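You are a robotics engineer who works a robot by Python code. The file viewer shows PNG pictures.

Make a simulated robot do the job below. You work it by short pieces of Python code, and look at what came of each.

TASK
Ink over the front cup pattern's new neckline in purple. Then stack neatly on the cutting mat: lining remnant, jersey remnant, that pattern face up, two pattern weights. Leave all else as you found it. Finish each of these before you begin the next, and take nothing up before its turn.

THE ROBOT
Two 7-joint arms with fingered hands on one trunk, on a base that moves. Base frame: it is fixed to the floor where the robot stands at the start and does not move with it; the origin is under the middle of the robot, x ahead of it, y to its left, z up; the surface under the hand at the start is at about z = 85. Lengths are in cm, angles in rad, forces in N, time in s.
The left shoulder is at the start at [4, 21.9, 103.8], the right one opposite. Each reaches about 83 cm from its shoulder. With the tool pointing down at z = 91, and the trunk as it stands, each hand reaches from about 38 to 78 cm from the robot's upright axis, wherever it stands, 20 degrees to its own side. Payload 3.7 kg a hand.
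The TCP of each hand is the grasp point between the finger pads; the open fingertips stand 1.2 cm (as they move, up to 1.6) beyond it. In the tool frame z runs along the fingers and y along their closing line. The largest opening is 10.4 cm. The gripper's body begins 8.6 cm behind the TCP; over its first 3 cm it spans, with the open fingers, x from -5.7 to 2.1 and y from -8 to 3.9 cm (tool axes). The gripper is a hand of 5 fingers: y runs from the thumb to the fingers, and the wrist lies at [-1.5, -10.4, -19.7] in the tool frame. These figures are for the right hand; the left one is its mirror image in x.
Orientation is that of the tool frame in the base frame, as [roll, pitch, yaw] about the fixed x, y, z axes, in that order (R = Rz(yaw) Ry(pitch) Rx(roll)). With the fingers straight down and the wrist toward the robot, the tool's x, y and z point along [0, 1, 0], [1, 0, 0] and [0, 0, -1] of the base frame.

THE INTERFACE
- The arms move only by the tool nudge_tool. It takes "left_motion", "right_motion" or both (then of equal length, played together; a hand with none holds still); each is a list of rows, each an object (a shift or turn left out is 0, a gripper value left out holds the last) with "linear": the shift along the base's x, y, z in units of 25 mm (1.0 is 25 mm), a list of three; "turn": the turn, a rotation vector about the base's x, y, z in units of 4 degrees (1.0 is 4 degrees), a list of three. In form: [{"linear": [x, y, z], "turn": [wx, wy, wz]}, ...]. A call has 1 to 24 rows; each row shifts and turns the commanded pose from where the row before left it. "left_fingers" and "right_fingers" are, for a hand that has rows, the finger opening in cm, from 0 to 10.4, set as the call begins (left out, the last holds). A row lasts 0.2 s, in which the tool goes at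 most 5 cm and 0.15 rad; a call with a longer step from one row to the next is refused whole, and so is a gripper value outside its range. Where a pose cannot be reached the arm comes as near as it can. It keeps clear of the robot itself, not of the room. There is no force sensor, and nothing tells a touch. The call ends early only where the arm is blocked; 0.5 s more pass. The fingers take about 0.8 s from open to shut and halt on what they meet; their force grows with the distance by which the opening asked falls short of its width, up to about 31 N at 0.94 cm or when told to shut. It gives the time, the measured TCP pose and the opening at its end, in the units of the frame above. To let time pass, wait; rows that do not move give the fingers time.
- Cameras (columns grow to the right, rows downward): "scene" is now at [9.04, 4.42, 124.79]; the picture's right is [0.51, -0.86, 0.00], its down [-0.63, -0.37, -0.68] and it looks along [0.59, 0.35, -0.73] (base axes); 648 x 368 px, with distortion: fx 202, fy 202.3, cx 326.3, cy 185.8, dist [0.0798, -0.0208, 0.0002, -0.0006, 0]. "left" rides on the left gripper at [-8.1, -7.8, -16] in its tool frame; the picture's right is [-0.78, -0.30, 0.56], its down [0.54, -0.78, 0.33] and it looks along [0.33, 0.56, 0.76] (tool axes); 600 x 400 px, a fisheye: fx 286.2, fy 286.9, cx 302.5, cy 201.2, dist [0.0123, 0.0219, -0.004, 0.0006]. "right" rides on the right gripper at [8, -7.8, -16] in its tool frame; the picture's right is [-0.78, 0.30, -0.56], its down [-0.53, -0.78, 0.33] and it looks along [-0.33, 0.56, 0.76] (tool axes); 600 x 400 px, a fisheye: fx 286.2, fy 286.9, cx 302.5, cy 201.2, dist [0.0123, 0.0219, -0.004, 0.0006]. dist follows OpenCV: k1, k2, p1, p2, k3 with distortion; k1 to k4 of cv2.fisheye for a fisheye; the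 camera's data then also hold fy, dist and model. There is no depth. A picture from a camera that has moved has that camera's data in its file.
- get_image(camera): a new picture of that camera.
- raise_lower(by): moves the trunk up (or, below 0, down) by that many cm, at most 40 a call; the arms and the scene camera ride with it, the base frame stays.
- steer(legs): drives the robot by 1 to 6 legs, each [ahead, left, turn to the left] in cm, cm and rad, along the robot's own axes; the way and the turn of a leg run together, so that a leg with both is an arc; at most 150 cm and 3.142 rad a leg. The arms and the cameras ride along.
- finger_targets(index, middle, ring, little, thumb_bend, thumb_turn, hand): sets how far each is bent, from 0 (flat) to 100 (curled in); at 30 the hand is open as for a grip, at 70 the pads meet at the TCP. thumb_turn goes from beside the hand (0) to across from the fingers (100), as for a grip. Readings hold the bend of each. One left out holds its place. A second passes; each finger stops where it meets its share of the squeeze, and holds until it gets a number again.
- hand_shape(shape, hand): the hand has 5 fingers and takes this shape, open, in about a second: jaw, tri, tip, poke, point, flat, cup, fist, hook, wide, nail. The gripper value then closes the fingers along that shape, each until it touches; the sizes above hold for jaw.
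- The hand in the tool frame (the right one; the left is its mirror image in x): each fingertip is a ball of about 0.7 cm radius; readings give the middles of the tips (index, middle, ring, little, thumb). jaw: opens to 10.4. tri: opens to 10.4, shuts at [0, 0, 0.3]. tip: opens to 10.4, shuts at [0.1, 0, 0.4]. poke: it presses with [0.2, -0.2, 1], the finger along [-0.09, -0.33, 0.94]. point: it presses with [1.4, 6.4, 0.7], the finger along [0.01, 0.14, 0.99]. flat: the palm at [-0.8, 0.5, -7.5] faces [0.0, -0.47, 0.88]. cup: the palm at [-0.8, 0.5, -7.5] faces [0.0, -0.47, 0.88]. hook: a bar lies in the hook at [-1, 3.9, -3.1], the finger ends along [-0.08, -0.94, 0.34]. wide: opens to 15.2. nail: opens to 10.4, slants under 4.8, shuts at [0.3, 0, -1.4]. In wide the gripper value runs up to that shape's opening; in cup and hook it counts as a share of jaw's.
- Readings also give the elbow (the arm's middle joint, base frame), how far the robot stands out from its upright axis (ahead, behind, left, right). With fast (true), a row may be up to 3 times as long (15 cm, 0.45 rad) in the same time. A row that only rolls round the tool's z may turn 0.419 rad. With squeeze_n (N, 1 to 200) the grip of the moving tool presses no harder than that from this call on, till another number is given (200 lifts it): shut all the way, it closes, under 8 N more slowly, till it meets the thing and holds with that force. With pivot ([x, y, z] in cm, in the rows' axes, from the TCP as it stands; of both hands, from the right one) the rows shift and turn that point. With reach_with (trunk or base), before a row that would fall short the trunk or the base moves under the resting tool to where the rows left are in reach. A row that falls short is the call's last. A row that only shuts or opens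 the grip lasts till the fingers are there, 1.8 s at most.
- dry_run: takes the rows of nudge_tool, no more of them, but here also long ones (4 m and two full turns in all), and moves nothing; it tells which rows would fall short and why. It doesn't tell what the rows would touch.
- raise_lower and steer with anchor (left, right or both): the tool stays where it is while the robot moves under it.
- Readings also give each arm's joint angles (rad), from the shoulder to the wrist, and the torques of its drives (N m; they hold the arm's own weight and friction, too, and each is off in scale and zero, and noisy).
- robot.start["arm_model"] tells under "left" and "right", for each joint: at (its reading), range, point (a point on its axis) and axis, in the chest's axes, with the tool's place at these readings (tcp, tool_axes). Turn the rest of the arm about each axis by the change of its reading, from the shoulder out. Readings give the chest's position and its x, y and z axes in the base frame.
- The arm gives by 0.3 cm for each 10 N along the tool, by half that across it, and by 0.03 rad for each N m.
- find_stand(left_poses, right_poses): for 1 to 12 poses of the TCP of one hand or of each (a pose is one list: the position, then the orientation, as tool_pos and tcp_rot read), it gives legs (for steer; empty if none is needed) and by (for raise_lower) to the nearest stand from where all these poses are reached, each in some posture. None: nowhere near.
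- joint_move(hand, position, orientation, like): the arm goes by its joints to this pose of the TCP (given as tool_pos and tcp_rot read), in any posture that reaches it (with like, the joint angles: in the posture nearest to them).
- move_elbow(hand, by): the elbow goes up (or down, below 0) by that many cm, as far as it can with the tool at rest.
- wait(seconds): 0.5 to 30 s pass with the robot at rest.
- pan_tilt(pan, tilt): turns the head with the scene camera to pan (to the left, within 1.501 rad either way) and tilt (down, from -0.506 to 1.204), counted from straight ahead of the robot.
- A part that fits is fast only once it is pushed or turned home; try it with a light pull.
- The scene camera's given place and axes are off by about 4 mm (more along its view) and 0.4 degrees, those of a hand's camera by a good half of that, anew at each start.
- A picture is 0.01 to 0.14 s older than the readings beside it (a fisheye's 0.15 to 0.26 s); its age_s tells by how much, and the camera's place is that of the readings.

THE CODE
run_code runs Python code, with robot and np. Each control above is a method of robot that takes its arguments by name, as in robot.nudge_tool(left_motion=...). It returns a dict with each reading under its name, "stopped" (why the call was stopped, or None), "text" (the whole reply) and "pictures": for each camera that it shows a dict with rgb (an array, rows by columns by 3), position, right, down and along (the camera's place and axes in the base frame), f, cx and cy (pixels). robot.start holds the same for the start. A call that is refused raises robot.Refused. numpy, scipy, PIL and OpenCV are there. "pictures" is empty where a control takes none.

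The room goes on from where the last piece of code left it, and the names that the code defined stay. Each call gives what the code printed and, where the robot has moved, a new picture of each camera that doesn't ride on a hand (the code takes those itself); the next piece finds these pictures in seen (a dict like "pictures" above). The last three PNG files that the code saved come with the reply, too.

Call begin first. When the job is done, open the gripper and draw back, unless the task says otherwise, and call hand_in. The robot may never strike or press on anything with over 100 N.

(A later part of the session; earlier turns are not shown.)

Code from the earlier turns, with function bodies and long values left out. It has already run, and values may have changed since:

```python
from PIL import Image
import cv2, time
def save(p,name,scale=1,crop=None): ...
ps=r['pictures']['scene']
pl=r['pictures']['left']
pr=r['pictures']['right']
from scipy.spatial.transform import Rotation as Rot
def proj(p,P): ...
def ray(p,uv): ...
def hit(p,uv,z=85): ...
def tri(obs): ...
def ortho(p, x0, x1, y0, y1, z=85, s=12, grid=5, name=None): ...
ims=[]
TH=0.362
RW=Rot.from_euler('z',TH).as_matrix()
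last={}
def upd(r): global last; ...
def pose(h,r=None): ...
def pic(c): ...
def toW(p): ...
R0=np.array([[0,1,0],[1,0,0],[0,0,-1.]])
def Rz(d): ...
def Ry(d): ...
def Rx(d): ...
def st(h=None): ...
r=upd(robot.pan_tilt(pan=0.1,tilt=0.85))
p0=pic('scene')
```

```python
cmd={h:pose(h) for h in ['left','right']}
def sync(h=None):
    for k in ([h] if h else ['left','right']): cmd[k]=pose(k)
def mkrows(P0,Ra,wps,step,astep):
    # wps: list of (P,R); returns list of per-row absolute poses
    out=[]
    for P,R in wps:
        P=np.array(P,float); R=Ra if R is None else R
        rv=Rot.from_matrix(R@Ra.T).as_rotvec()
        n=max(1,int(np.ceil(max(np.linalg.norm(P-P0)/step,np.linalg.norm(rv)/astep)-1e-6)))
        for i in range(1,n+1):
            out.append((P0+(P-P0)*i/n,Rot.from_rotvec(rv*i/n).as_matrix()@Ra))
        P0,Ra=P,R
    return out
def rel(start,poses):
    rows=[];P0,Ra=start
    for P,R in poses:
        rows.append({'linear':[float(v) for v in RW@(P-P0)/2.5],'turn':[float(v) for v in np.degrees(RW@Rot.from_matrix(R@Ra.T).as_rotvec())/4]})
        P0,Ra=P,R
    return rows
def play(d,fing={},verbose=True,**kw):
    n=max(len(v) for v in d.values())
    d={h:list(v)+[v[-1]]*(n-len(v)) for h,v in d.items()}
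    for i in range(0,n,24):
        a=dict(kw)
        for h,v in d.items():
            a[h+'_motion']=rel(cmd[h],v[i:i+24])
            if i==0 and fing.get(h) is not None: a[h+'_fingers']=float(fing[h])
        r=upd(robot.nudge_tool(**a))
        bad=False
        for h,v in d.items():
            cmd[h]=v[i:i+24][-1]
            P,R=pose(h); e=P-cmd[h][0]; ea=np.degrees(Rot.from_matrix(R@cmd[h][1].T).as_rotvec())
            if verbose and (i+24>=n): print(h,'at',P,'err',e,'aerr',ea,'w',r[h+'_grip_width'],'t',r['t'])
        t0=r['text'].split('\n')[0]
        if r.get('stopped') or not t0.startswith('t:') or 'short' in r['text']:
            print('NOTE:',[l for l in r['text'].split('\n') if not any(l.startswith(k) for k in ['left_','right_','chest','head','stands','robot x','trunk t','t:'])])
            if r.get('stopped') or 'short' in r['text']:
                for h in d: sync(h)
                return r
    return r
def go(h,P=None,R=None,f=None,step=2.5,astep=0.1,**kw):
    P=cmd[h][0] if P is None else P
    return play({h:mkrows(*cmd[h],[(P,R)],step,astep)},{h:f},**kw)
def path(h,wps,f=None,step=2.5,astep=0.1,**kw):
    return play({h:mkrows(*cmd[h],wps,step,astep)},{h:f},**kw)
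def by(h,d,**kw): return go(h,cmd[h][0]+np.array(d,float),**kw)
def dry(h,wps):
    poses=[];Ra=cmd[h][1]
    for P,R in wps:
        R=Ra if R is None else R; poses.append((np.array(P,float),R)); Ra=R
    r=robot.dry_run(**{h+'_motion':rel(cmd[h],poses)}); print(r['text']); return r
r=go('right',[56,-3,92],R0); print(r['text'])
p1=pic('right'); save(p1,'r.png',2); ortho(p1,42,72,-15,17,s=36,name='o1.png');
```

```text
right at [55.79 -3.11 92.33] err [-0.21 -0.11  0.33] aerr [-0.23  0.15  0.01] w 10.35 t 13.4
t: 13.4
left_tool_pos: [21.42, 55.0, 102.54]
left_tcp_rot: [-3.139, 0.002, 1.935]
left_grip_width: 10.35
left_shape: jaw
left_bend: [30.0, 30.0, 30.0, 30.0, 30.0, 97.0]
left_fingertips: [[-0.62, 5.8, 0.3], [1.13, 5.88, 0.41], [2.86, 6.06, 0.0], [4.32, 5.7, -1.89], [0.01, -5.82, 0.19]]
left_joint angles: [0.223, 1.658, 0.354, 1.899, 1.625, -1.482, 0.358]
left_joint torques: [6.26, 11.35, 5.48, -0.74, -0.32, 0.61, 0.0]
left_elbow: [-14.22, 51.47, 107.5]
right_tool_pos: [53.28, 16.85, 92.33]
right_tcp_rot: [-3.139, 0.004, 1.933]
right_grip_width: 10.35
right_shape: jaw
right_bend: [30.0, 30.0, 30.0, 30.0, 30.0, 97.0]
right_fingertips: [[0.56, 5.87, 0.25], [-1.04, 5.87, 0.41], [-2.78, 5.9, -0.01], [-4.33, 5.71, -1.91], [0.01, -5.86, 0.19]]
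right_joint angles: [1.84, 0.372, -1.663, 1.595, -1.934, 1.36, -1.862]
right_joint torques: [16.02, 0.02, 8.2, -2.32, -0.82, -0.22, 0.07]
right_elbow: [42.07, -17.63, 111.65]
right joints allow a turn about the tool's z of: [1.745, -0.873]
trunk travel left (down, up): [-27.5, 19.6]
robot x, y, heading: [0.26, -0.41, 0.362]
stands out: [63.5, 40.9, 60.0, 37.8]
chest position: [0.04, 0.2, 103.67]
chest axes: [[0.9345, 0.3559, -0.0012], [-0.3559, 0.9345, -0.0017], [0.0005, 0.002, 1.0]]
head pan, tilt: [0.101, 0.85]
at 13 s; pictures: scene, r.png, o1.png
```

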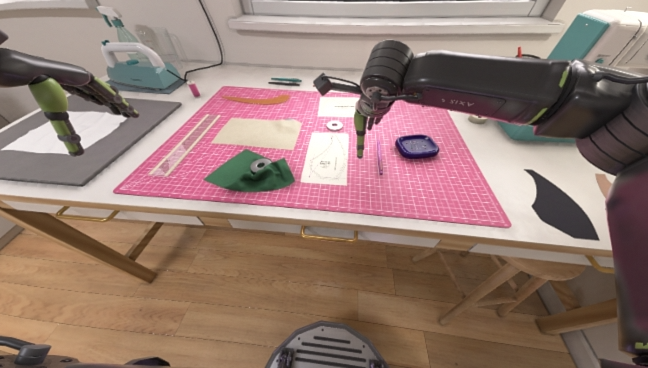

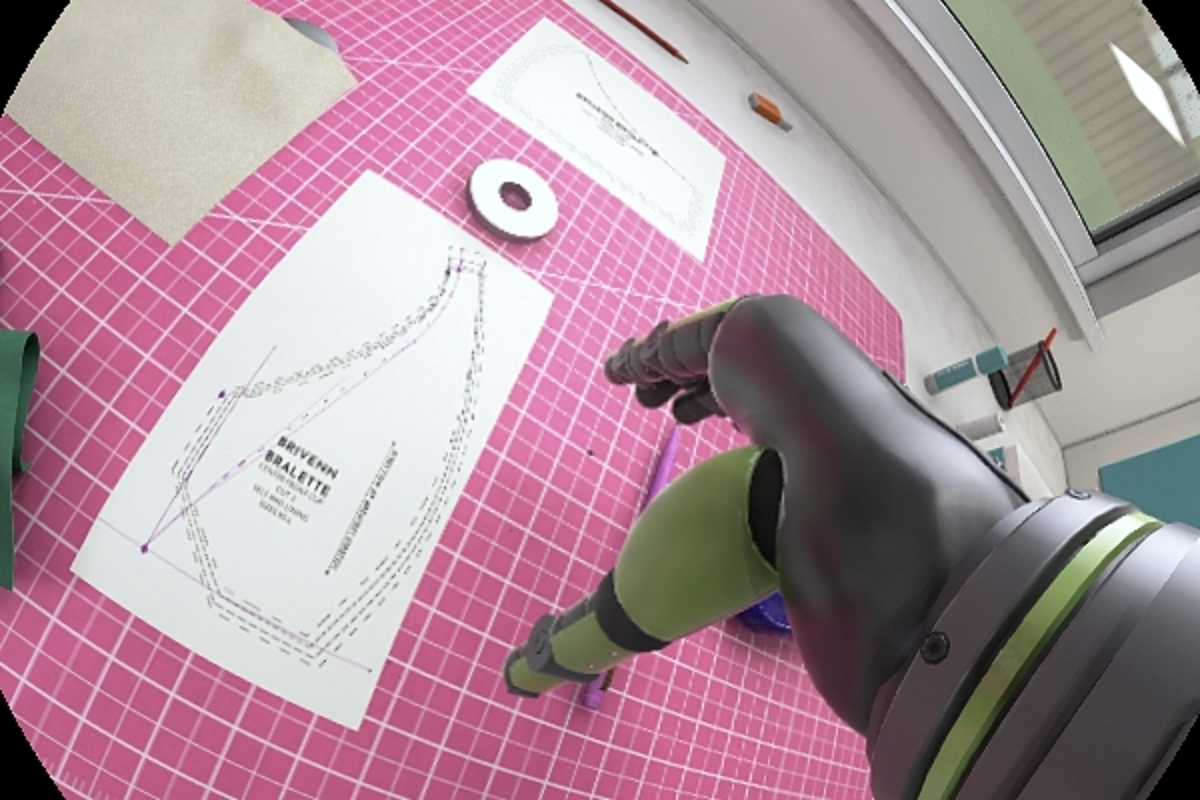

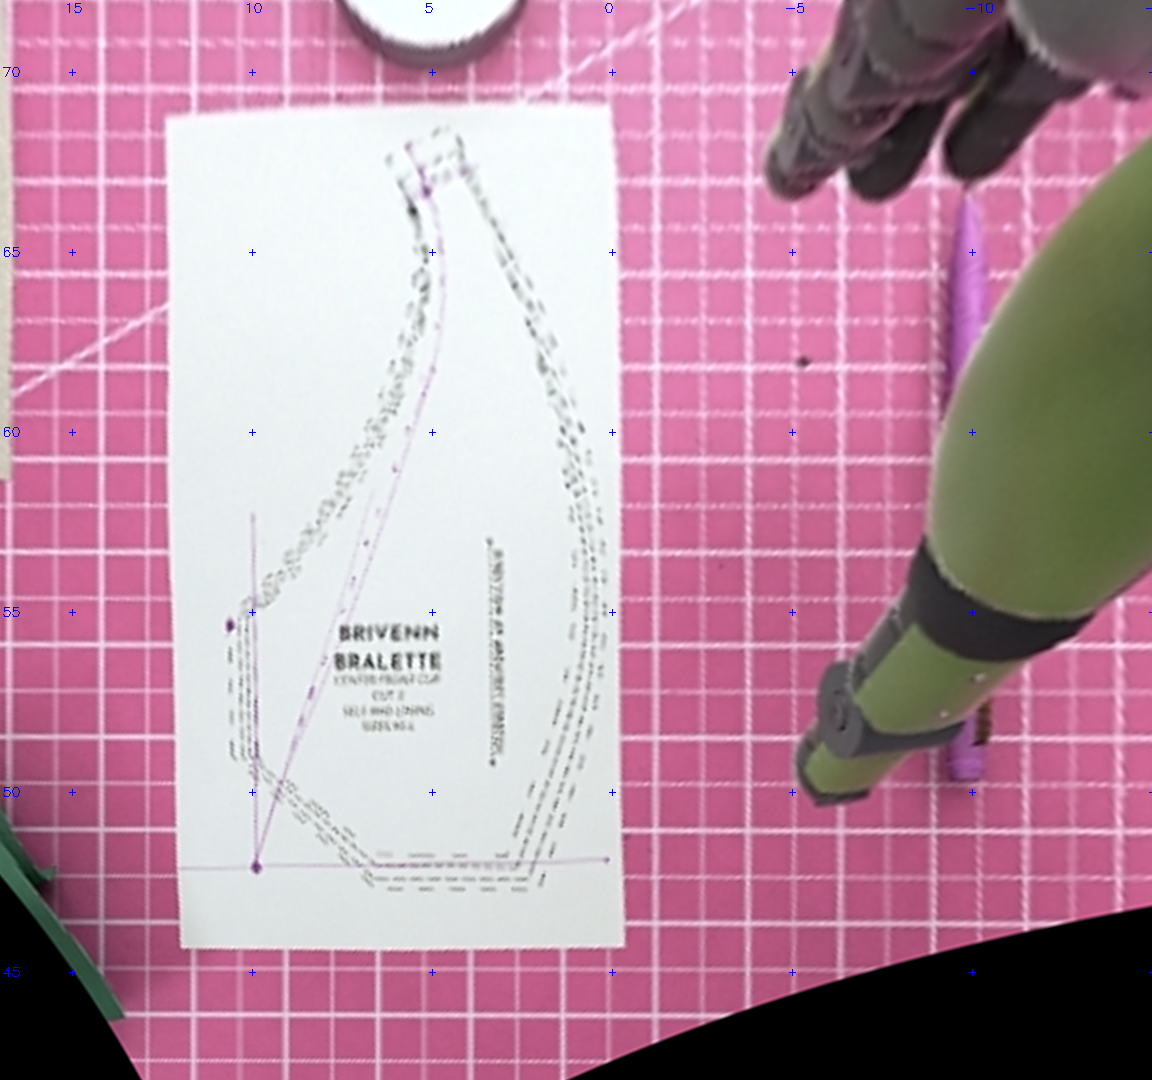

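```python
Rt=Rx(-28)@R0
dry('right',[([56,-4,91],Rt),([53,-3,89],Rt),([68,-5,89],Rt)])
```

```text
every row is in reach
right fingertips at the last pose, as now bent (base frame): [[70.6, 21.7, 88.6], [71.2, 20.3, 89.3], [71.7, 19.1, 90.5], [71.6, 18.6, 92.8], [59.8, 17.1, 89.0]]
at 13 s; pictures: scene
```

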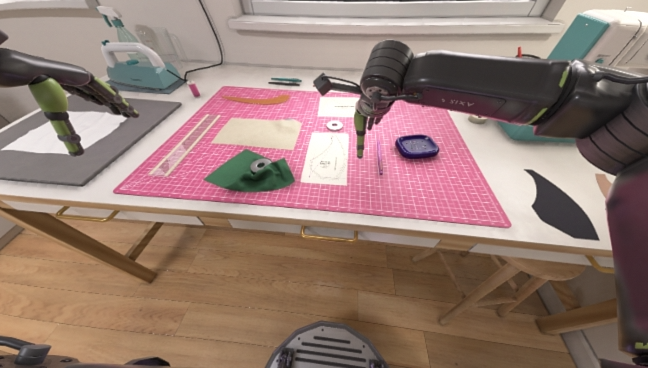

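```python
go('right',[56,-3,91],Rt)
close=[]
for P in [[54,-2,88.5],[58,-3,88.5],[62,-4,88.5],[67,-5,88.5]]:
    go('right',P); upd(robot.wait(seconds=0.5)); close.append(pic('right'))
ortho(close[0],45,60,0,14,s=70,name='o1.png');ortho(close[1],48,64,0,14,s=70,name='o2.png');ortho(close[3],55,70,-2,12,s=70,name='o3.png');
```

```text
right at [55.94 -3.03 91.27] err [-0.06 -0.03  0.27] aerr [ 0.1  -0.03 -0.03] w 10.35 t 14.9
right at [54.03 -2.03 88.7 ] err [ 0.03 -0.03  0.2 ] aerr [0.21 0.08 0.03] w 10.35 t 15.7
right at [58.08 -2.86 88.54] err [0.08 0.14 0.04] aerr [ 0.21  0.38 -0.02] w 10.39 t 17.0
right at [62.05 -4.11 88.69] err [ 0.05 -0.11  0.19] aerr [0.27 0.23 0.06] w 10.39 t 18.4
right at [66.91 -5.1  88.67] err [-0.09 -0.1   0.17] aerr [ 0.15  0.33 -0.05] w 10.39 t 19.9
at 20 s; pictures: scene, o1.png, o2.png, o3.png
```

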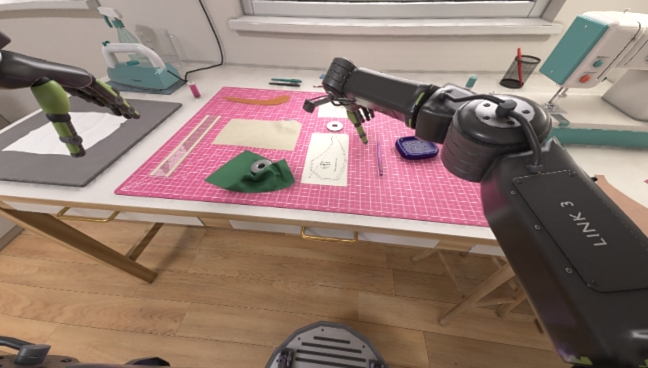

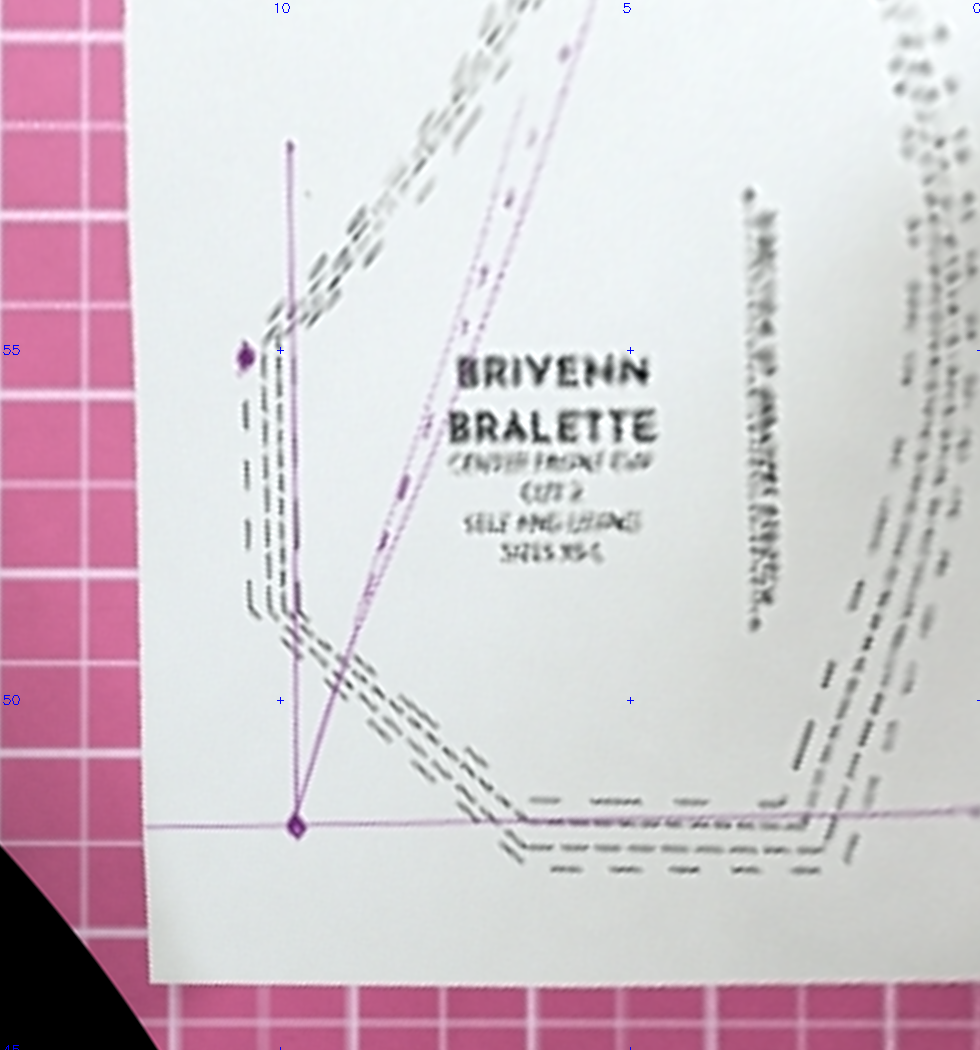

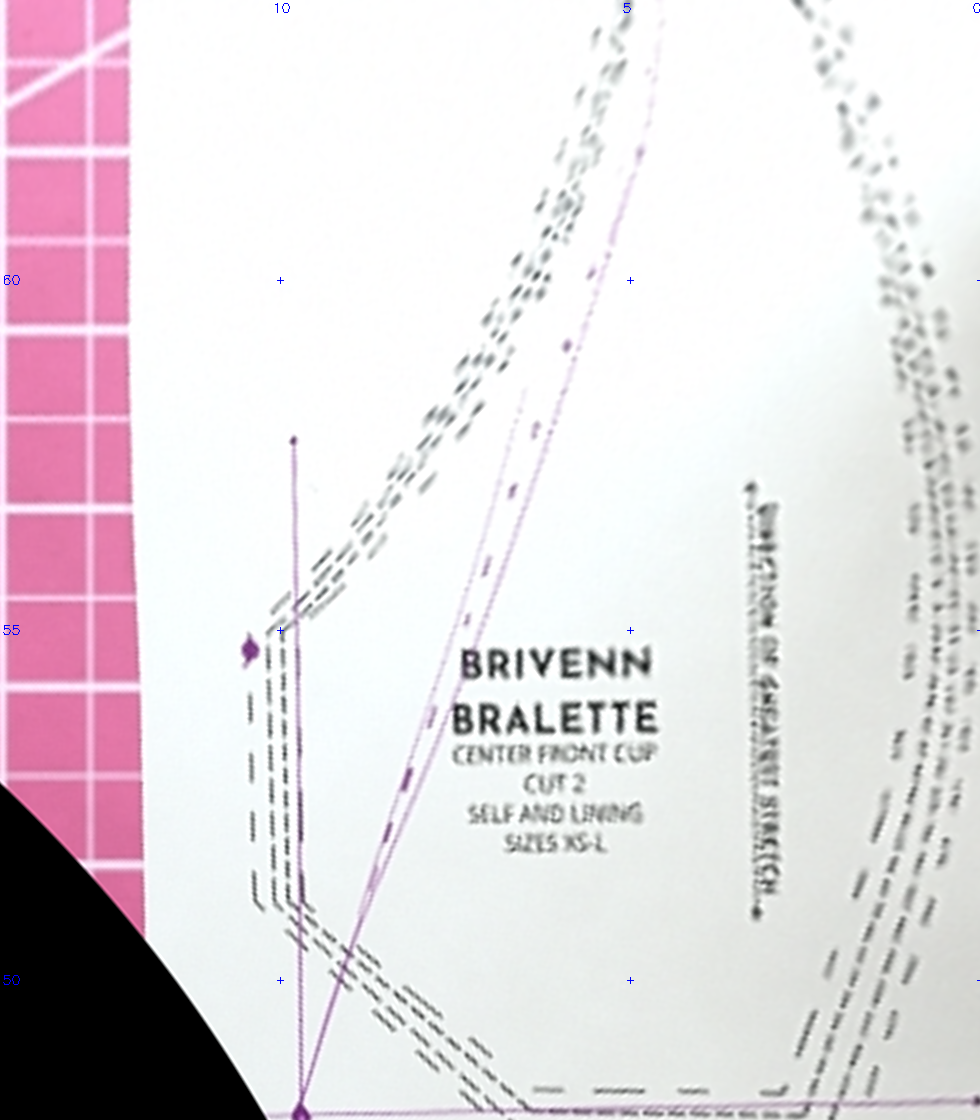

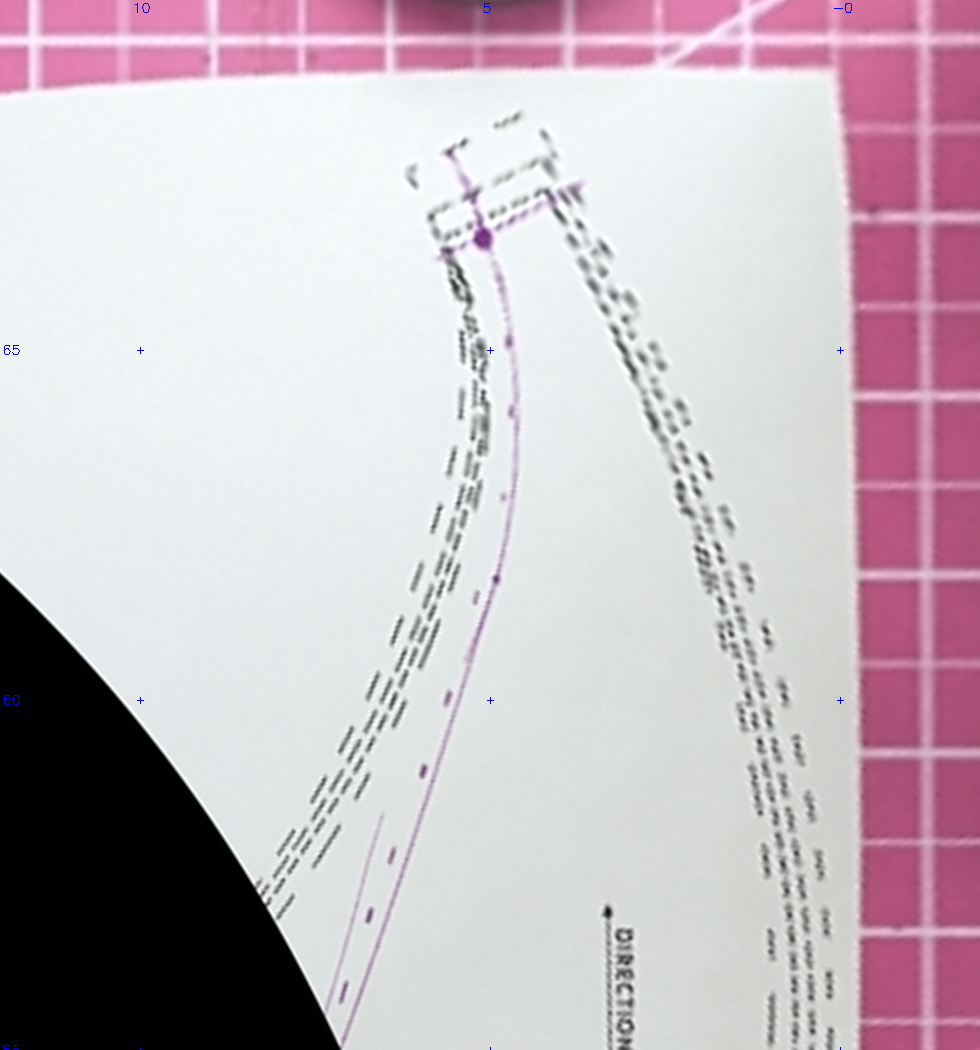

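```python
AM=robot.start['arm_model']
def fk_chest(h,q,pts=False):
    m=AM[h]; R=np.eye(3); t=np.zeros(3); P=[]
    for i in range(7):
        a=np.array(m['axis'][i]); a/=np.linalg.norm(a); p=np.array(m['point'][i])
        P.append(R@p+t)
        Ri=Rot.from_rotvec(a*(q[i]-m['at'][i])).as_matrix()
        t=R@(p-Ri@p)+t; R=R@Ri
    out=(R@np.array(m['tcp'])+t, R@np.array(m['tool_axes']).T)
    return out+(np.array(P),) if pts else out
def chest():
    return RW.T@np.array(last['chest position']), RW.T@np.array(last['chest axes']).T
def fk(h,q,ch=None):
    c,C=ch or chest(); p,R,P=fk_chest(h,q,True); return c+C@p,C@R,c+P@C.T
from scipy.optimize import least_squares
def ik(h,P,R,q0=None,ch=None,w=0.02):
    q0=np.array(last[h+'_joint angles'] if q0 is None else q0,float); rg=np.array(AM[h]['range'])
    def f(q):
        p,Rr,_=fk(h,q,ch); return np.r_[p-P,20*Rot.from_matrix(Rr@R.T).as_rotvec(),w*(q-q0)*10]
    s=least_squares(f,np.clip(q0,rg[:,0]+.051,rg[:,1]-.051),bounds=(rg[:,0]+.05,rg[:,1]-.05))
    return s.x,np.linalg.norm(s.fun[:6]),fk(h,s.x,ch)[2]
print(fk('right',last['right_joint angles'])[:2],pose('right'))
go('right',[67,-5,93]); go('right',[66,-17,93]); upd(robot.wait(seconds=0.5))
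pp1=pic('right'); ortho(pp1,48,70,-16,-4,z=85.5,s=50,name='o1.png'); save(pp1,'r.png',2)
st()
```

```text
(array([66.97, -5.24, 88.86]), array([[-0.  ,  1.  ,  0.  ],
       [ 0.89,  0.  , -0.47],
       [-0.47, -0.  , -0.89]])) (array([66.91, -5.12, 88.7 ]), array([[-0.  ,  1.  , -0.  ],
       [ 0.88, -0.  , -0.47],
       [-0.47, -0.  , -0.88]]))
right at [66.99 -4.99 93.09] err [-0.01  0.01  0.09] aerr [ 0.21  0.08 -0.03] w 10.39 t 21.6
right at [ 66.1  -17.06  93.35] err [ 0.1  -0.06  0.35] aerr [0.33 0.08 0.08] w 10.39 t 23.2
left [ 39.46  43.91 102.41] rel [-0.11  0.15  0.13] w 10.35 jaw q [0.229, 1.642, 0.353, 1.906, 1.611, -1.489, 0.36] elbow [  4.82  53.44 107.12]
right [ 66.1  -17.1   93.34] rel [-27.73   0.06  -0.11] w 10.39 jaw q [1.791, 0.311, -1.71, 1.147, -2.124, 1.452, -2.44] elbow [ 34.34 -29.76 110.33]
at 24 s; pictures: scene, o1.png, r.png
```

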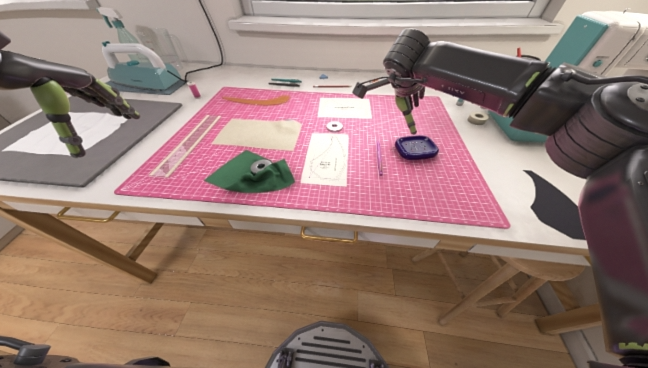

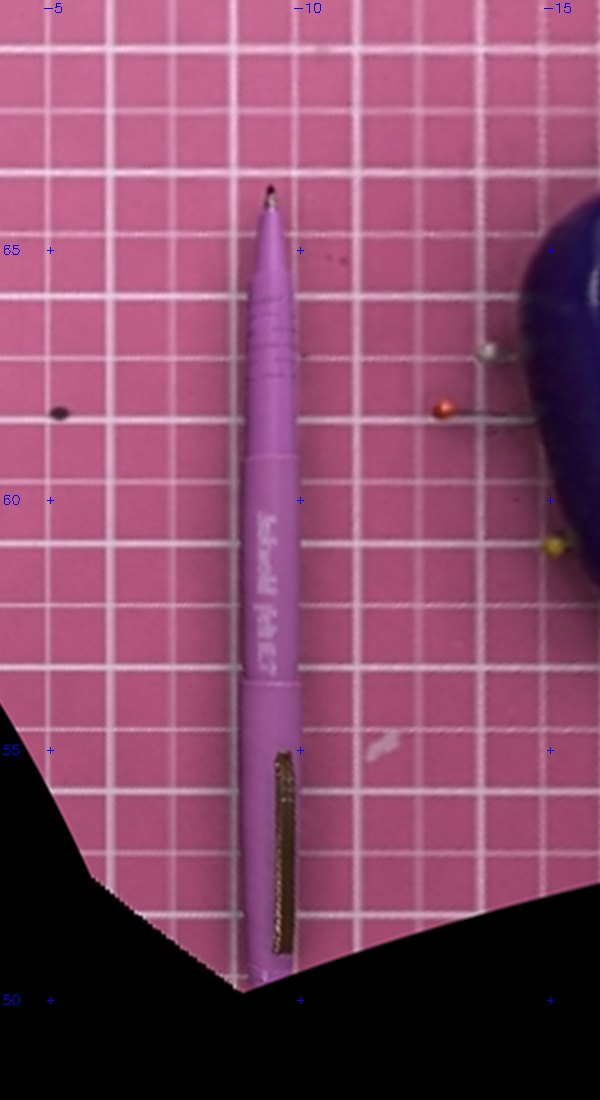

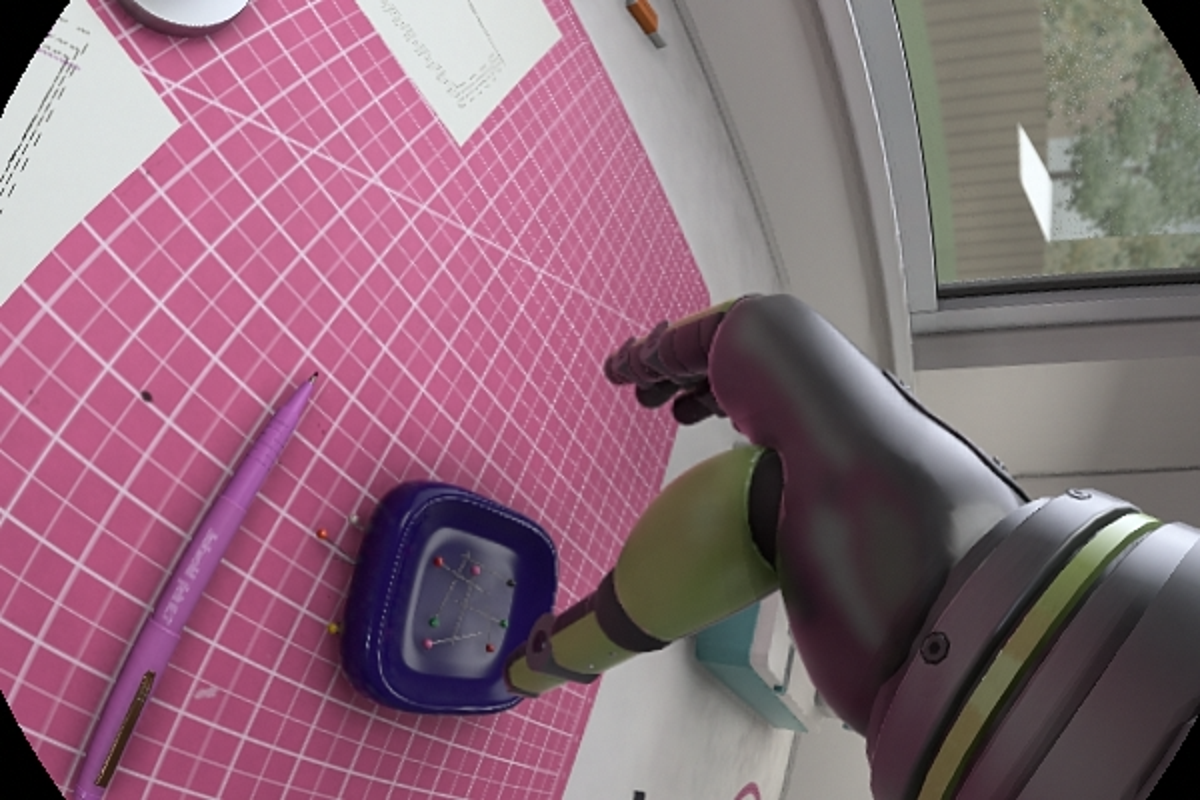

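```python
from scipy.ndimage import map_coordinates, gaussian_filter
G=dict(x0=56.67,y0=-1.22,a=0.0,z=85.15)
def m2w(M,g=None):
    g=g or G; c,s=np.cos(g['a']),np.sin(g['a'])
    return np.stack([g['x0']+c*M[...,0]-s*M[...,1],g['y0']+s*M[...,0]+c*M[...,1],np.full(M.shape[:-1],g['z'])],-1)
def adj(p,d):
    # d: shift (3, camera axes) + rotation (3, camera axes)
    R=np.array([p['right'],p['down'],p['along']]).T
    q=dict(p); q['position']=p['position']+R@d[:3]; R2=R@Rot.from_rotvec(d[3:]).as_matrix()
    q['right'],q['down'],q['along']=R2.T; return q
def gridobs(p,rng=0.45,maxd=45):
    I=2.54; pts=[];dirs=[]
    for i in range(-7,16):
        for j in np.arange(-13,22,0.5)+0.25:
            pts.append((i*I,j*I));dirs.append((1,0))
    for j in range(-13,22):
        for i in np.arange(-7,15,0.5)+0.25:
            pts.append((i*I,j*I));dirs.append((0,1))
    pts=np.array(pts);dirs=np.array(dirs,float)
    k=np.linalg.norm(m2w(pts)-p['position'],axis=1)<maxd; pts=pts[k];dirs=dirs[k]
    ts=np.linspace(-rng-.15,rng+.15,41); tang=dirs[:,::-1]
    prof=0;ok=np.ones(len(pts),bool); H,Wd=p['rgb'].shape[:2]; im=p['rgb'].astype(np.float32)
    for o in [-0.25,-.12,0,.12,0.25]:
        uv=proj(p,m2w(pts[:,None]+dirs[:,None]*ts[None,:,None]+tang[:,None]*o))
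        ok&=((uv[...,0]>2)&(uv[...,0]<Wd-3)&(uv[...,1]>2)&(uv[...,1]<H-3)).all(1)
        prof=prof+np.stack([map_coordinates(im[...,c],[uv[...,1],uv[...,0]],order=1) for c in range(3)],-1)/5
    g=gaussian_filter(prof[...,1],(0,1.5)); med=np.median(prof,axis=1)
    pink=((prof[...,0]-prof[...,1])>35)
    ok&=(pink.mean(1)>0.7)&pink[:,0]&pink[:,-1]&(med[:,2]>med[:,1]+10)&(med[:,0]>med[:,2]+10)&(med[:,0]>110)
    im_=g.argmax(1); ok&=(im_>4)&(im_<36)&(g.max(1)-med[:,1]>22)&(abs(g[:,0]-g[:,-1])<18)
    w=np.maximum(g-(0.5*g.max(1)+0.5*med[:,1])[:,None],0); w*=abs(np.arange(41)[None]-im_[:,None])<7
    t=(w*ts).sum(1)/np.maximum(w.sum(1),1e-6)
    uv=proj(p,m2w(pts+dirs*t[:,None])); 
    return uv[ok],pts[ok],dirs[ok]
def gres(p,ob,g=None):
    uv,pts,dirs=ob; a=proj(p,m2w(pts,g)); b=proj(p,m2w(pts+dirs[:,::-1]*0.1,g))
    t=b-a; t/=np.linalg.norm(t,axis=1)[:,None]; e=uv-a
    return e[:,0]*t[:,1]-e[:,1]*t[:,0]
def refine(p,maxd=40,verbose=True,its=3):
    q=p
    for it in range(its):
        ob=gridobs(q,maxd=maxd)
        if len(ob[0])<25: print('few grid pts',len(ob[0])); return p
        s=least_squares(lambda d:np.r_[gres(adj(p,d),ob),d[:3]*0.5,d[3:]*20],np.zeros(6),loss='soft_l1',f_scale=0.3)
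        q=adj(p,s.x)
    if verbose: print('n',len(ob[0]),'res',np.median(abs(s.fun)).round(2),'dpos',q['position']-p['position'],'drot',np.degrees(s.x[3:]))
    return q
RP=[p1]+close+[pp1]
RQ=[refine(p) for p in RP]
```

```text
n 410 res 0.07 dpos [ 0.18 -0.12 -0.1 ] drot [-0.03 -0.19 -0.05]
n 277 res 0.07 dpos [-0.18 -0.04  0.03] drot [ 0.1   0.07 -0.02]
n 242 res 0.06 dpos [-0.04  0.03  0.13] drot [-0.03 -0.06 -0.01]
n 235 res 0.06 dpos [0.04 0.06 0.04] drot [ 0.    0.08 -0.01]
n 217 res 0.06 dpos [-0.04 -0.01  0.09] drot [-0.07  0.08  0.09]
n 463 res 0.06 dpos [0.05 0.01 0.14] drot [-0.    0.06  0.  ]
at 24 s; pictures: none, as the robot has not moved
```

```python
ZP=85.18
def gray(im): return im.astype(np.float32)[...,1]
def patch(p,c,z,h=0.6,s=40):
    return gray(ortho(p,c[0]-h,c[0]+h,c[1]-h,c[1]+h,z=z,s=s,grid=0))
def blob(p,c,z=ZP,h=0.5,s=40):
    g=gaussian_filter(patch(p,c,z,h,s),3); i,j=np.unravel_index(g.argmin(),g.shape)
    w=np.maximum((g.min()*0.6+0.4*np.median(g))-g,0); I,J=np.indices(g.shape); w*=np.hypot(I-i,J-j)<10
    i=(w*I).sum()/w.sum(); j=(w*J).sum()/w.sum()
    return np.array([c[0]+h-(i+.5)/s,c[1]+h-(j+.5)/s,z])
for nm,c,idx in [('bot',(48.05,9.75),[0,1,2]),('side',(54.7,10.45),[0,1,2,3]),('top',(66.6,5.1),[0,2,3,4])]:
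    obs=[]
    for i in idx:
        b=blob(RQ[i],c); print(nm,i,b); obs.append((RQ[i],proj(RQ[i],b)))
    print(tri(obs))
a=ortho(RQ[2],45,70,2,13,z=ZP,s=44); b=ortho(RQ[3],45,70,2,13,z=ZP,s=44); c=ortho(RQ[4],45,70,2,13,z=ZP,s=44)
Image.fromarray(np.hstack([a,b,c])).save('o1.png')
```

```text
bot 0 [48.02  9.75 85.18]
bot 1 [48.03  9.75 85.18]
bot 2 [47.65 10.19 85.18]
(array([47.9 ,  9.91, 85.36]), [array([-3., -0.]), array([-3.2,  0.3]), array([ 8.8, -0.7])])
side 0 [54.65 10.47 85.18]
side 1 [54.65 10.47 85.18]
side 2 [54.64 10.46 85.18]
side 3 [54.31 10.84 85.18]
(array([54.45, 10.56, 85.57]), [array([-2.5, -0.3]), array([ 0. , -0.8]), array([-1.9,  0.2]), array([7.2, 1.6])])
top 0 [66.55  5.1  85.18]
top 2 [66.53  5.1  85.18]
top 3 [66.53  5.1  85.18]
top 4 [66.54  5.1  85.18]
(array([66.55,  5.09, 85.16]), [array([0. , 0.1]), array([-0., -0.]), array([-0., -0.]), array([ 0.1, -0.1])])
at 24 s; pictures: o1.png
```

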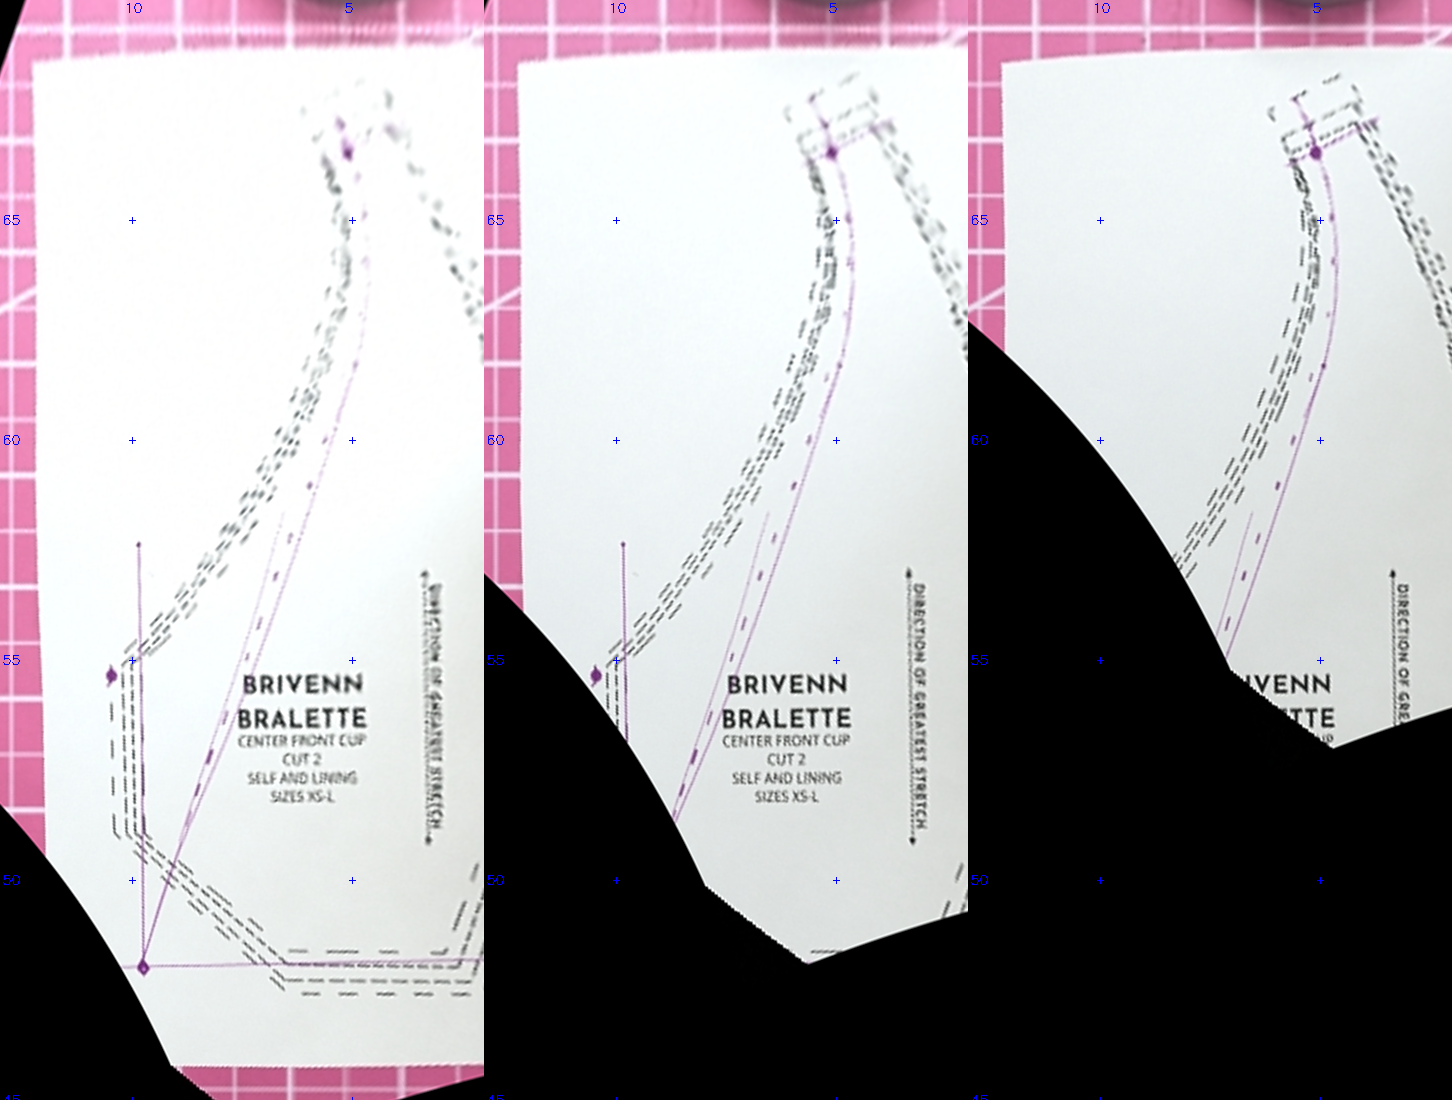

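```python
from scipy.interpolate import UnivariateSpline, PchipInterpolator
init=np.array([(48.02,9.75),(50.15,9.1),(51.05,8.74),(52.4,8.17),(54.15,7.46),(56.25,6.73),(58.38,6.02),(60.3,5.32),(61.7,4.9),(62.8,4.69),(63.95,4.61),(65.1,4.7),(65.95,4.89),(66.54,5.1)])
fi=PchipInterpolator(init[:,0],init[:,1]); xs=np.arange(48.3,66.4,0.2); ys=[]
for x in xs:
    p=RQ[2] if x<53 else RQ[3] if x<58 else RQ[4]
    t=np.linspace(-.14,.14,29); pr_=0
    for o in [-.08,0,.08]:
        uv=proj(p,np.c_[np.full(29,x+o),fi(x+o)+t,np.full(29,ZP)]); pr_=pr_+map_coordinates(p['rgb'][...,1].astype(float),[uv[:,1],uv[:,0]],order=3)
    ys.append(fi(x)+t[pr_.argmin()])
ys=np.array(ys); k=abs(ys-fi(xs))<0.08
neck=UnivariateSpline(np.r_[48.02,xs[k],66.54],np.r_[9.75,ys[k],5.1],w=np.r_[3,np.ones(k.sum()),3],s=k.sum()*0.018**2)
print(np.round(ys-neck(xs),2))
def drawneck(im,x0,x1,y0,y1,s,step=0.5,col=(0,200,0)):
    for x in np.arange(48.02,66.6,step): cv2.circle(im,(int((y1-neck(x))*s),int((x1-x)*s)),2,col,-1)
    return im
a=drawneck(ortho(RQ[2],45,70,2,13,z=ZP,s=44),45,70,2,13,44);c=drawneck(ortho(RQ[4],45,70,2,13,z=ZP,s=44),45,70,2,13,44)
Image.fromarray(np.hstack([a,c])).save('o1.png')
print('pen tip',tri([(RQ[5],(316/2-.25,374/2-.25)),(RQ[0],(678/2,420/2))]), hit(RQ[5],(316/2-.25,374/2-.25),85.7))
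def allik(h,P,R,n=30,ch=None):
    rg=np.array(AM[h]['range']); rs=np.random.RandomState(0); sol=[]
    for i in range(n):
        q0=rg[:,0]+(rg[:,1]-rg[:,0])*rs.rand(7)
        q,e,pts=ik(h,np.array(P,float),R,q0,ch,w=0.001)
        if e<0.05: sol.append((np.min(np.minimum(q-rg[:,0],rg[:,1]-q)),q,pts))
    sol.sort(key=lambda s:-s[0]); return sol
def show(h,P,R,k=2,**kw):
    s=allik(h,P,R,**kw)
    if not s: print('   none')
    for m,q,pts in s[:k]: print('   margin %.2f'%m,q,'elbow',pts[3],'wrist',pts[5])
print('grasp'); show('right',[60,-9.5,86.5],Rz(-90)@R0,4)
for yaw in [-60,-30,0,30,60,90,120]:
    R=Rz(yaw)@Rx(-55)@R0; print(yaw); show('right',np.array([57,6.5,85.2])-R@np.array([6,0,0.4]),R)
```

```text
[ 0.04  0.   -0.   -0.01 -0.02 -0.01 -0.01 -0.01 -0.   -0.    0.    0.01  0.02  0.02  0.    0.1   0.11  0.    0.01  0.01  0.    0.    0.    0.   -0.02 -0.01
 -0.16 -0.14 -0.09  0.   -0.01  0.05 -0.    0.    0.01  0.   -0.    0.   -0.    0.    0.   -0.   -0.    0.    0.   -0.   -0.   -0.01 -0.01 -0.   -0.    0.01
 -0.    0.17  0.    0.    0.01  0.01  0.01  0.01  0.01  0.02  0.03  0.03  0.01  0.   -0.01 -0.03 -0.02 -0.02 -0.03 -0.02 -0.02 -0.02 -0.02 -0.01  0.    0.
  0.01  0.08  0.01  0.02  0.01  0.03  0.04  0.   -0.01 -0.   -0.03 -0.03 -0.01]
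pen tip (array([66.08, -9.19, 86.11]), [array([-0.3, -0.9]), array([0.3, 0.5])]) [66.23 -9.4  85.7 ]
grasp
   margin 0.23 [ 1.82 -0.16 -2.24  0.65 -1.36  1.78 -0.92] elbow [ 34.53 -15.44 110.5 ] wrist [ 58.5    0.95 106.23]
   margin 0.13 [ 1.87 -0.2  -2.44  0.65 -1.16  1.71 -0.95] elbow [ 34.   -14.28 111.61] wrist [ 58.5    0.95 106.23]
   margin 0.05 [ 1.67 -0.09 -1.74  0.65  1.27 -1.96  2.21] elbow [ 35.39 -17.13 106.75] wrist [ 58.5    0.95 106.23]
   margin 0.05 [ 1.67 -0.09 -1.74  0.65  1.27 -1.96  2.21] elbow [ 35.39 -17.13 106.75] wrist [ 58.5    0.95 106.23]
-60
   none
-30
   none
0
   none
30
   margin 0.23 [ 1.21 -0.17 -1.15  1.32 -0.06 -1.77  0.11] elbow [ 33.34 -14.78  93.92] wrist [ 41.86  11.83 102.89]
   margin 0.12 [ 2.06 -0.28 -2.25  1.32 -1.98  1.27 -2.27] elbow [ 31.2  -11.59 117.01] wrist [ 41.86  11.83 102.89]
60
   margin 0.56 [ 1.69  0.16 -1.74  1.62  0.56 -1.19  0.38] elbow [ 35.58 -24.91 107.31] wrist [ 41.22   3.55 102.89]
   margin 0.50 [ 1.21  0.1  -1.18  1.62  0.23 -1.39 -0.11] elbow [ 34.07 -23.34  93.57] wrist [ 41.22   3.55 102.89]
90
   margin 0.77 [ 1.52  0.37 -1.54  1.64  0.76 -0.71 -0.28] elbow [ 34.42 -31.39 102.49] wrist [ 44.81  -3.95 102.89]
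   margin 0.76 [ 1.41  0.36 -1.4   1.64  0.75 -0.78 -0.39] elbow [ 34.22 -31.12  99.63] wrist [ 44.81  -3.95 102.89]
120
   margin 0.79 [ 1.63  0.39 -1.7   1.39 -0.94  0.46  1.33] elbow [ 34.2  -32.08 105.52] wrist [ 51.67  -8.64 102.89]
   margin 0.75 [ 1.31  0.35 -1.2   1.39 -1.47  0.76  1.53] elbow [ 33.7  -31.06  96.9 ] wrist [ 51.67  -8.64 102.89]
at 24 s; pictures: o1.png
```

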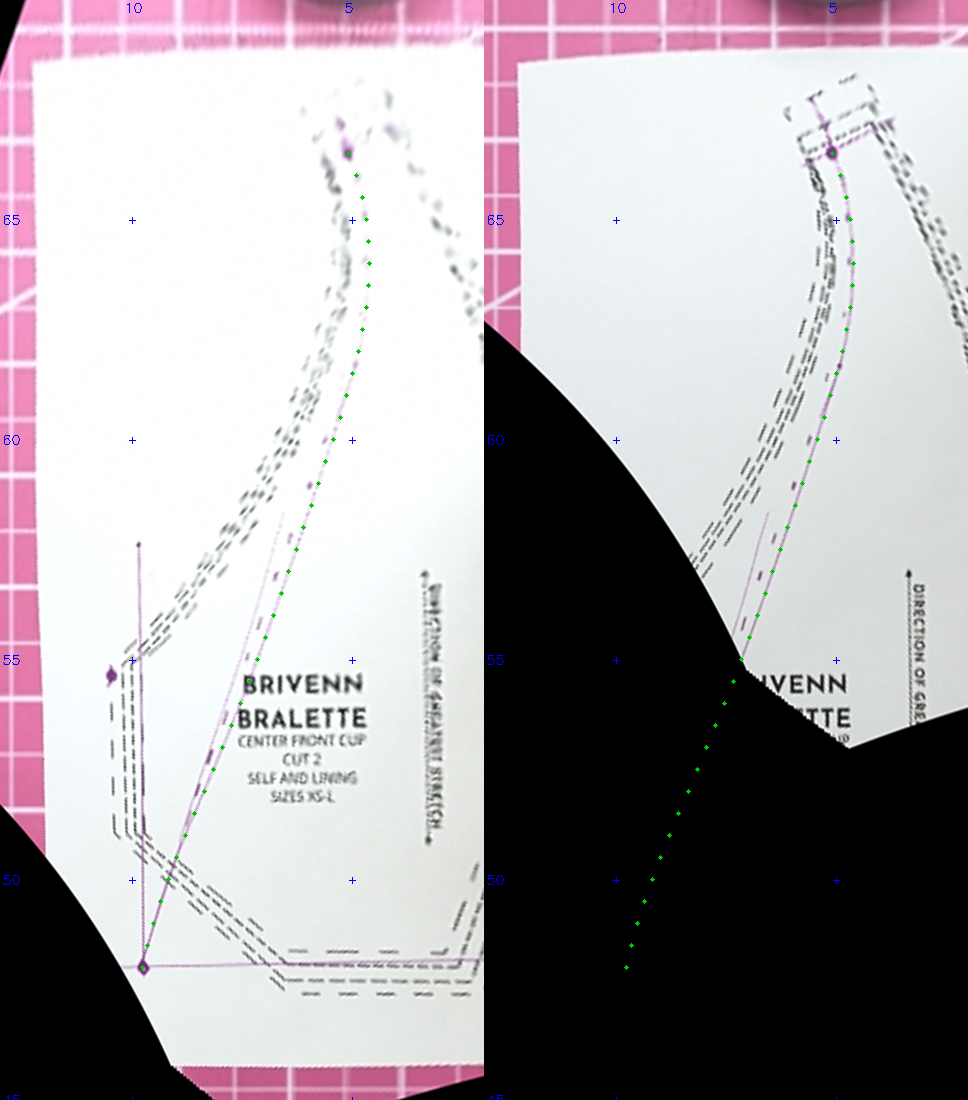

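```python
go('right',[60,-9.5,97],R0)
upd(robot.hand_shape(shape='tri',hand='right')); print(last['right_fingertips'],last['right_bend'])
for w in [5,3,2,1,3]:
    go('right',f=w,verbose=False); print(w,last['right_grip_width'],last['right_fingertips'],last['right_bend'])
Rg=Rz(-90)@R0
dry('right',[([60,-9.5,97],Rz(-45)@R0),([61,-9.5,95],Rg),([61.3,-9.4,86.5],Rg)])
```

```text
right at [60.08 -9.67 97.08] err [ 0.08 -0.17  0.08] aerr [ 0.   -0.21  0.07] w 10.39 t 25.8
[[0.84, 5.76, 0.32], [-0.91, 5.89, 0.39], [-2.47, -0.85, -5.36], [-3.77, -1.0, -5.64], [0.01, -5.86, 0.19]] [31.0, 30.0, 93.0, 93.0, 30.0, 97.0]
5 4.99 [[0.85, 3.28, 0.4], [-0.97, 3.18, 0.32], [-2.45, -0.75, -5.49], [-3.62, -0.87, -6.08], [-0.01, -3.31, 0.25]] [51.0, 51.0, 95.0, 96.0, 50.0, 100.0]
3 2.9 [[0.79, 1.86, 0.31], [-0.92, 1.95, 0.29], [-2.46, -0.74, -5.6], [-3.58, -0.82, -6.35], [-0.04, -1.75, 0.2]] [61.0, 62.0, 96.0, 97.0, 59.0, 100.0]
2 1.9 [[0.85, 1.66, 0.34], [-0.87, 1.64, 0.34], [-2.48, -0.72, -5.54], [-3.66, -0.76, -6.27], [-0.06, -1.7, 0.26]] [63.0, 63.0, 95.0, 96.0, 63.0, 100.0]
1 0.99 [[0.91, 1.19, 0.41], [-0.87, 1.28, 0.39], [-2.48, -0.72, -5.54], [-3.54, -0.77, -6.24], [-0.03, -1.13, 0.28]] [66.0, 67.0, 95.0, 96.0, 67.0, 100.0]
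3 2.91 [[0.93, 2.14, 0.43], [-0.86, 2.15, 0.48], [-2.48, -0.72, -5.54], [-3.54, -0.77, -6.24], [0.05, -2.39, 0.25]] [58.0, 59.0, 95.0, 96.0, 59.0, 100.0]
every row is in reach
right fingertips at the last pose, as now bent (base frame): [[62.2, 11.1, 86.2], [60.6, 10.4, 86.2], [58.0, 12.6, 92.1], [56.9, 12.3, 92.8], [59.8, 14.9, 86.3]]
at 32 s; pictures: scene
```

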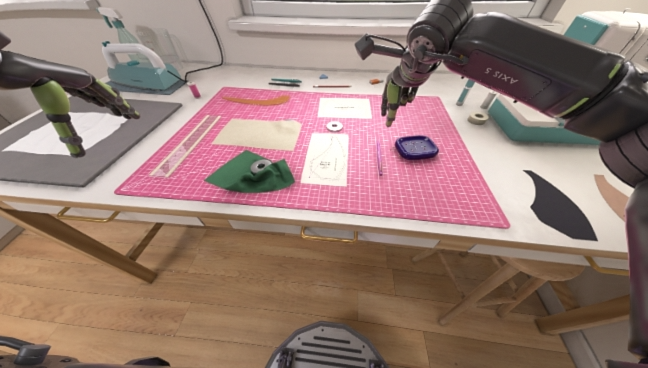

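```python
def tcpcam(h,p=None,verbose=True,maxd=40):
    p=p or pic(h); q=refine(p,verbose=verbose,maxd=maxd)
    P,R=pose(h)
    Rp=np.array([p['right'],p['down'],p['along']]).T; Rq=np.array([q['right'],q['down'],q['along']]).T
    D=Rq@Rp.T
    return q['position']+D@(P-p['position']),D@R,q
path('right',[([60,-9.5,97],Rz(-45)@R0),([61,-9.5,95],Rg),([61.2,-9.4,89],Rg)],f=3.0); upd(robot.wait(seconds=0.5))
P,R,q=tcpcam('right'); print(P,pose('right')[0]); st('right')
save(q,'r.png',2); ortho(q,48,70,-18,0,z=85.7,s=40,name='o1.png');
```

```text
right at [61.14 -9.5  89.08] err [-0.06 -0.1   0.08] aerr [0.03 0.17 0.29] w 2.91 t 36.8
n 559 res 0.07 dpos [-0.02  0.29  0.07] drot [ 0.02 -0.03 -0.04]
[61.14 -9.21 89.18] [61.15 -9.5  89.11]
right [61.15 -9.5  89.11] rel [ -0.2    0.25 -89.71] w 2.91 tri q [1.726, -0.15, -1.798, 0.499, -1.826, 1.948, -1.052] elbow [ 34.65 -15.1  107.86]
at 37 s; pictures: scene, r.png, o1.png
```

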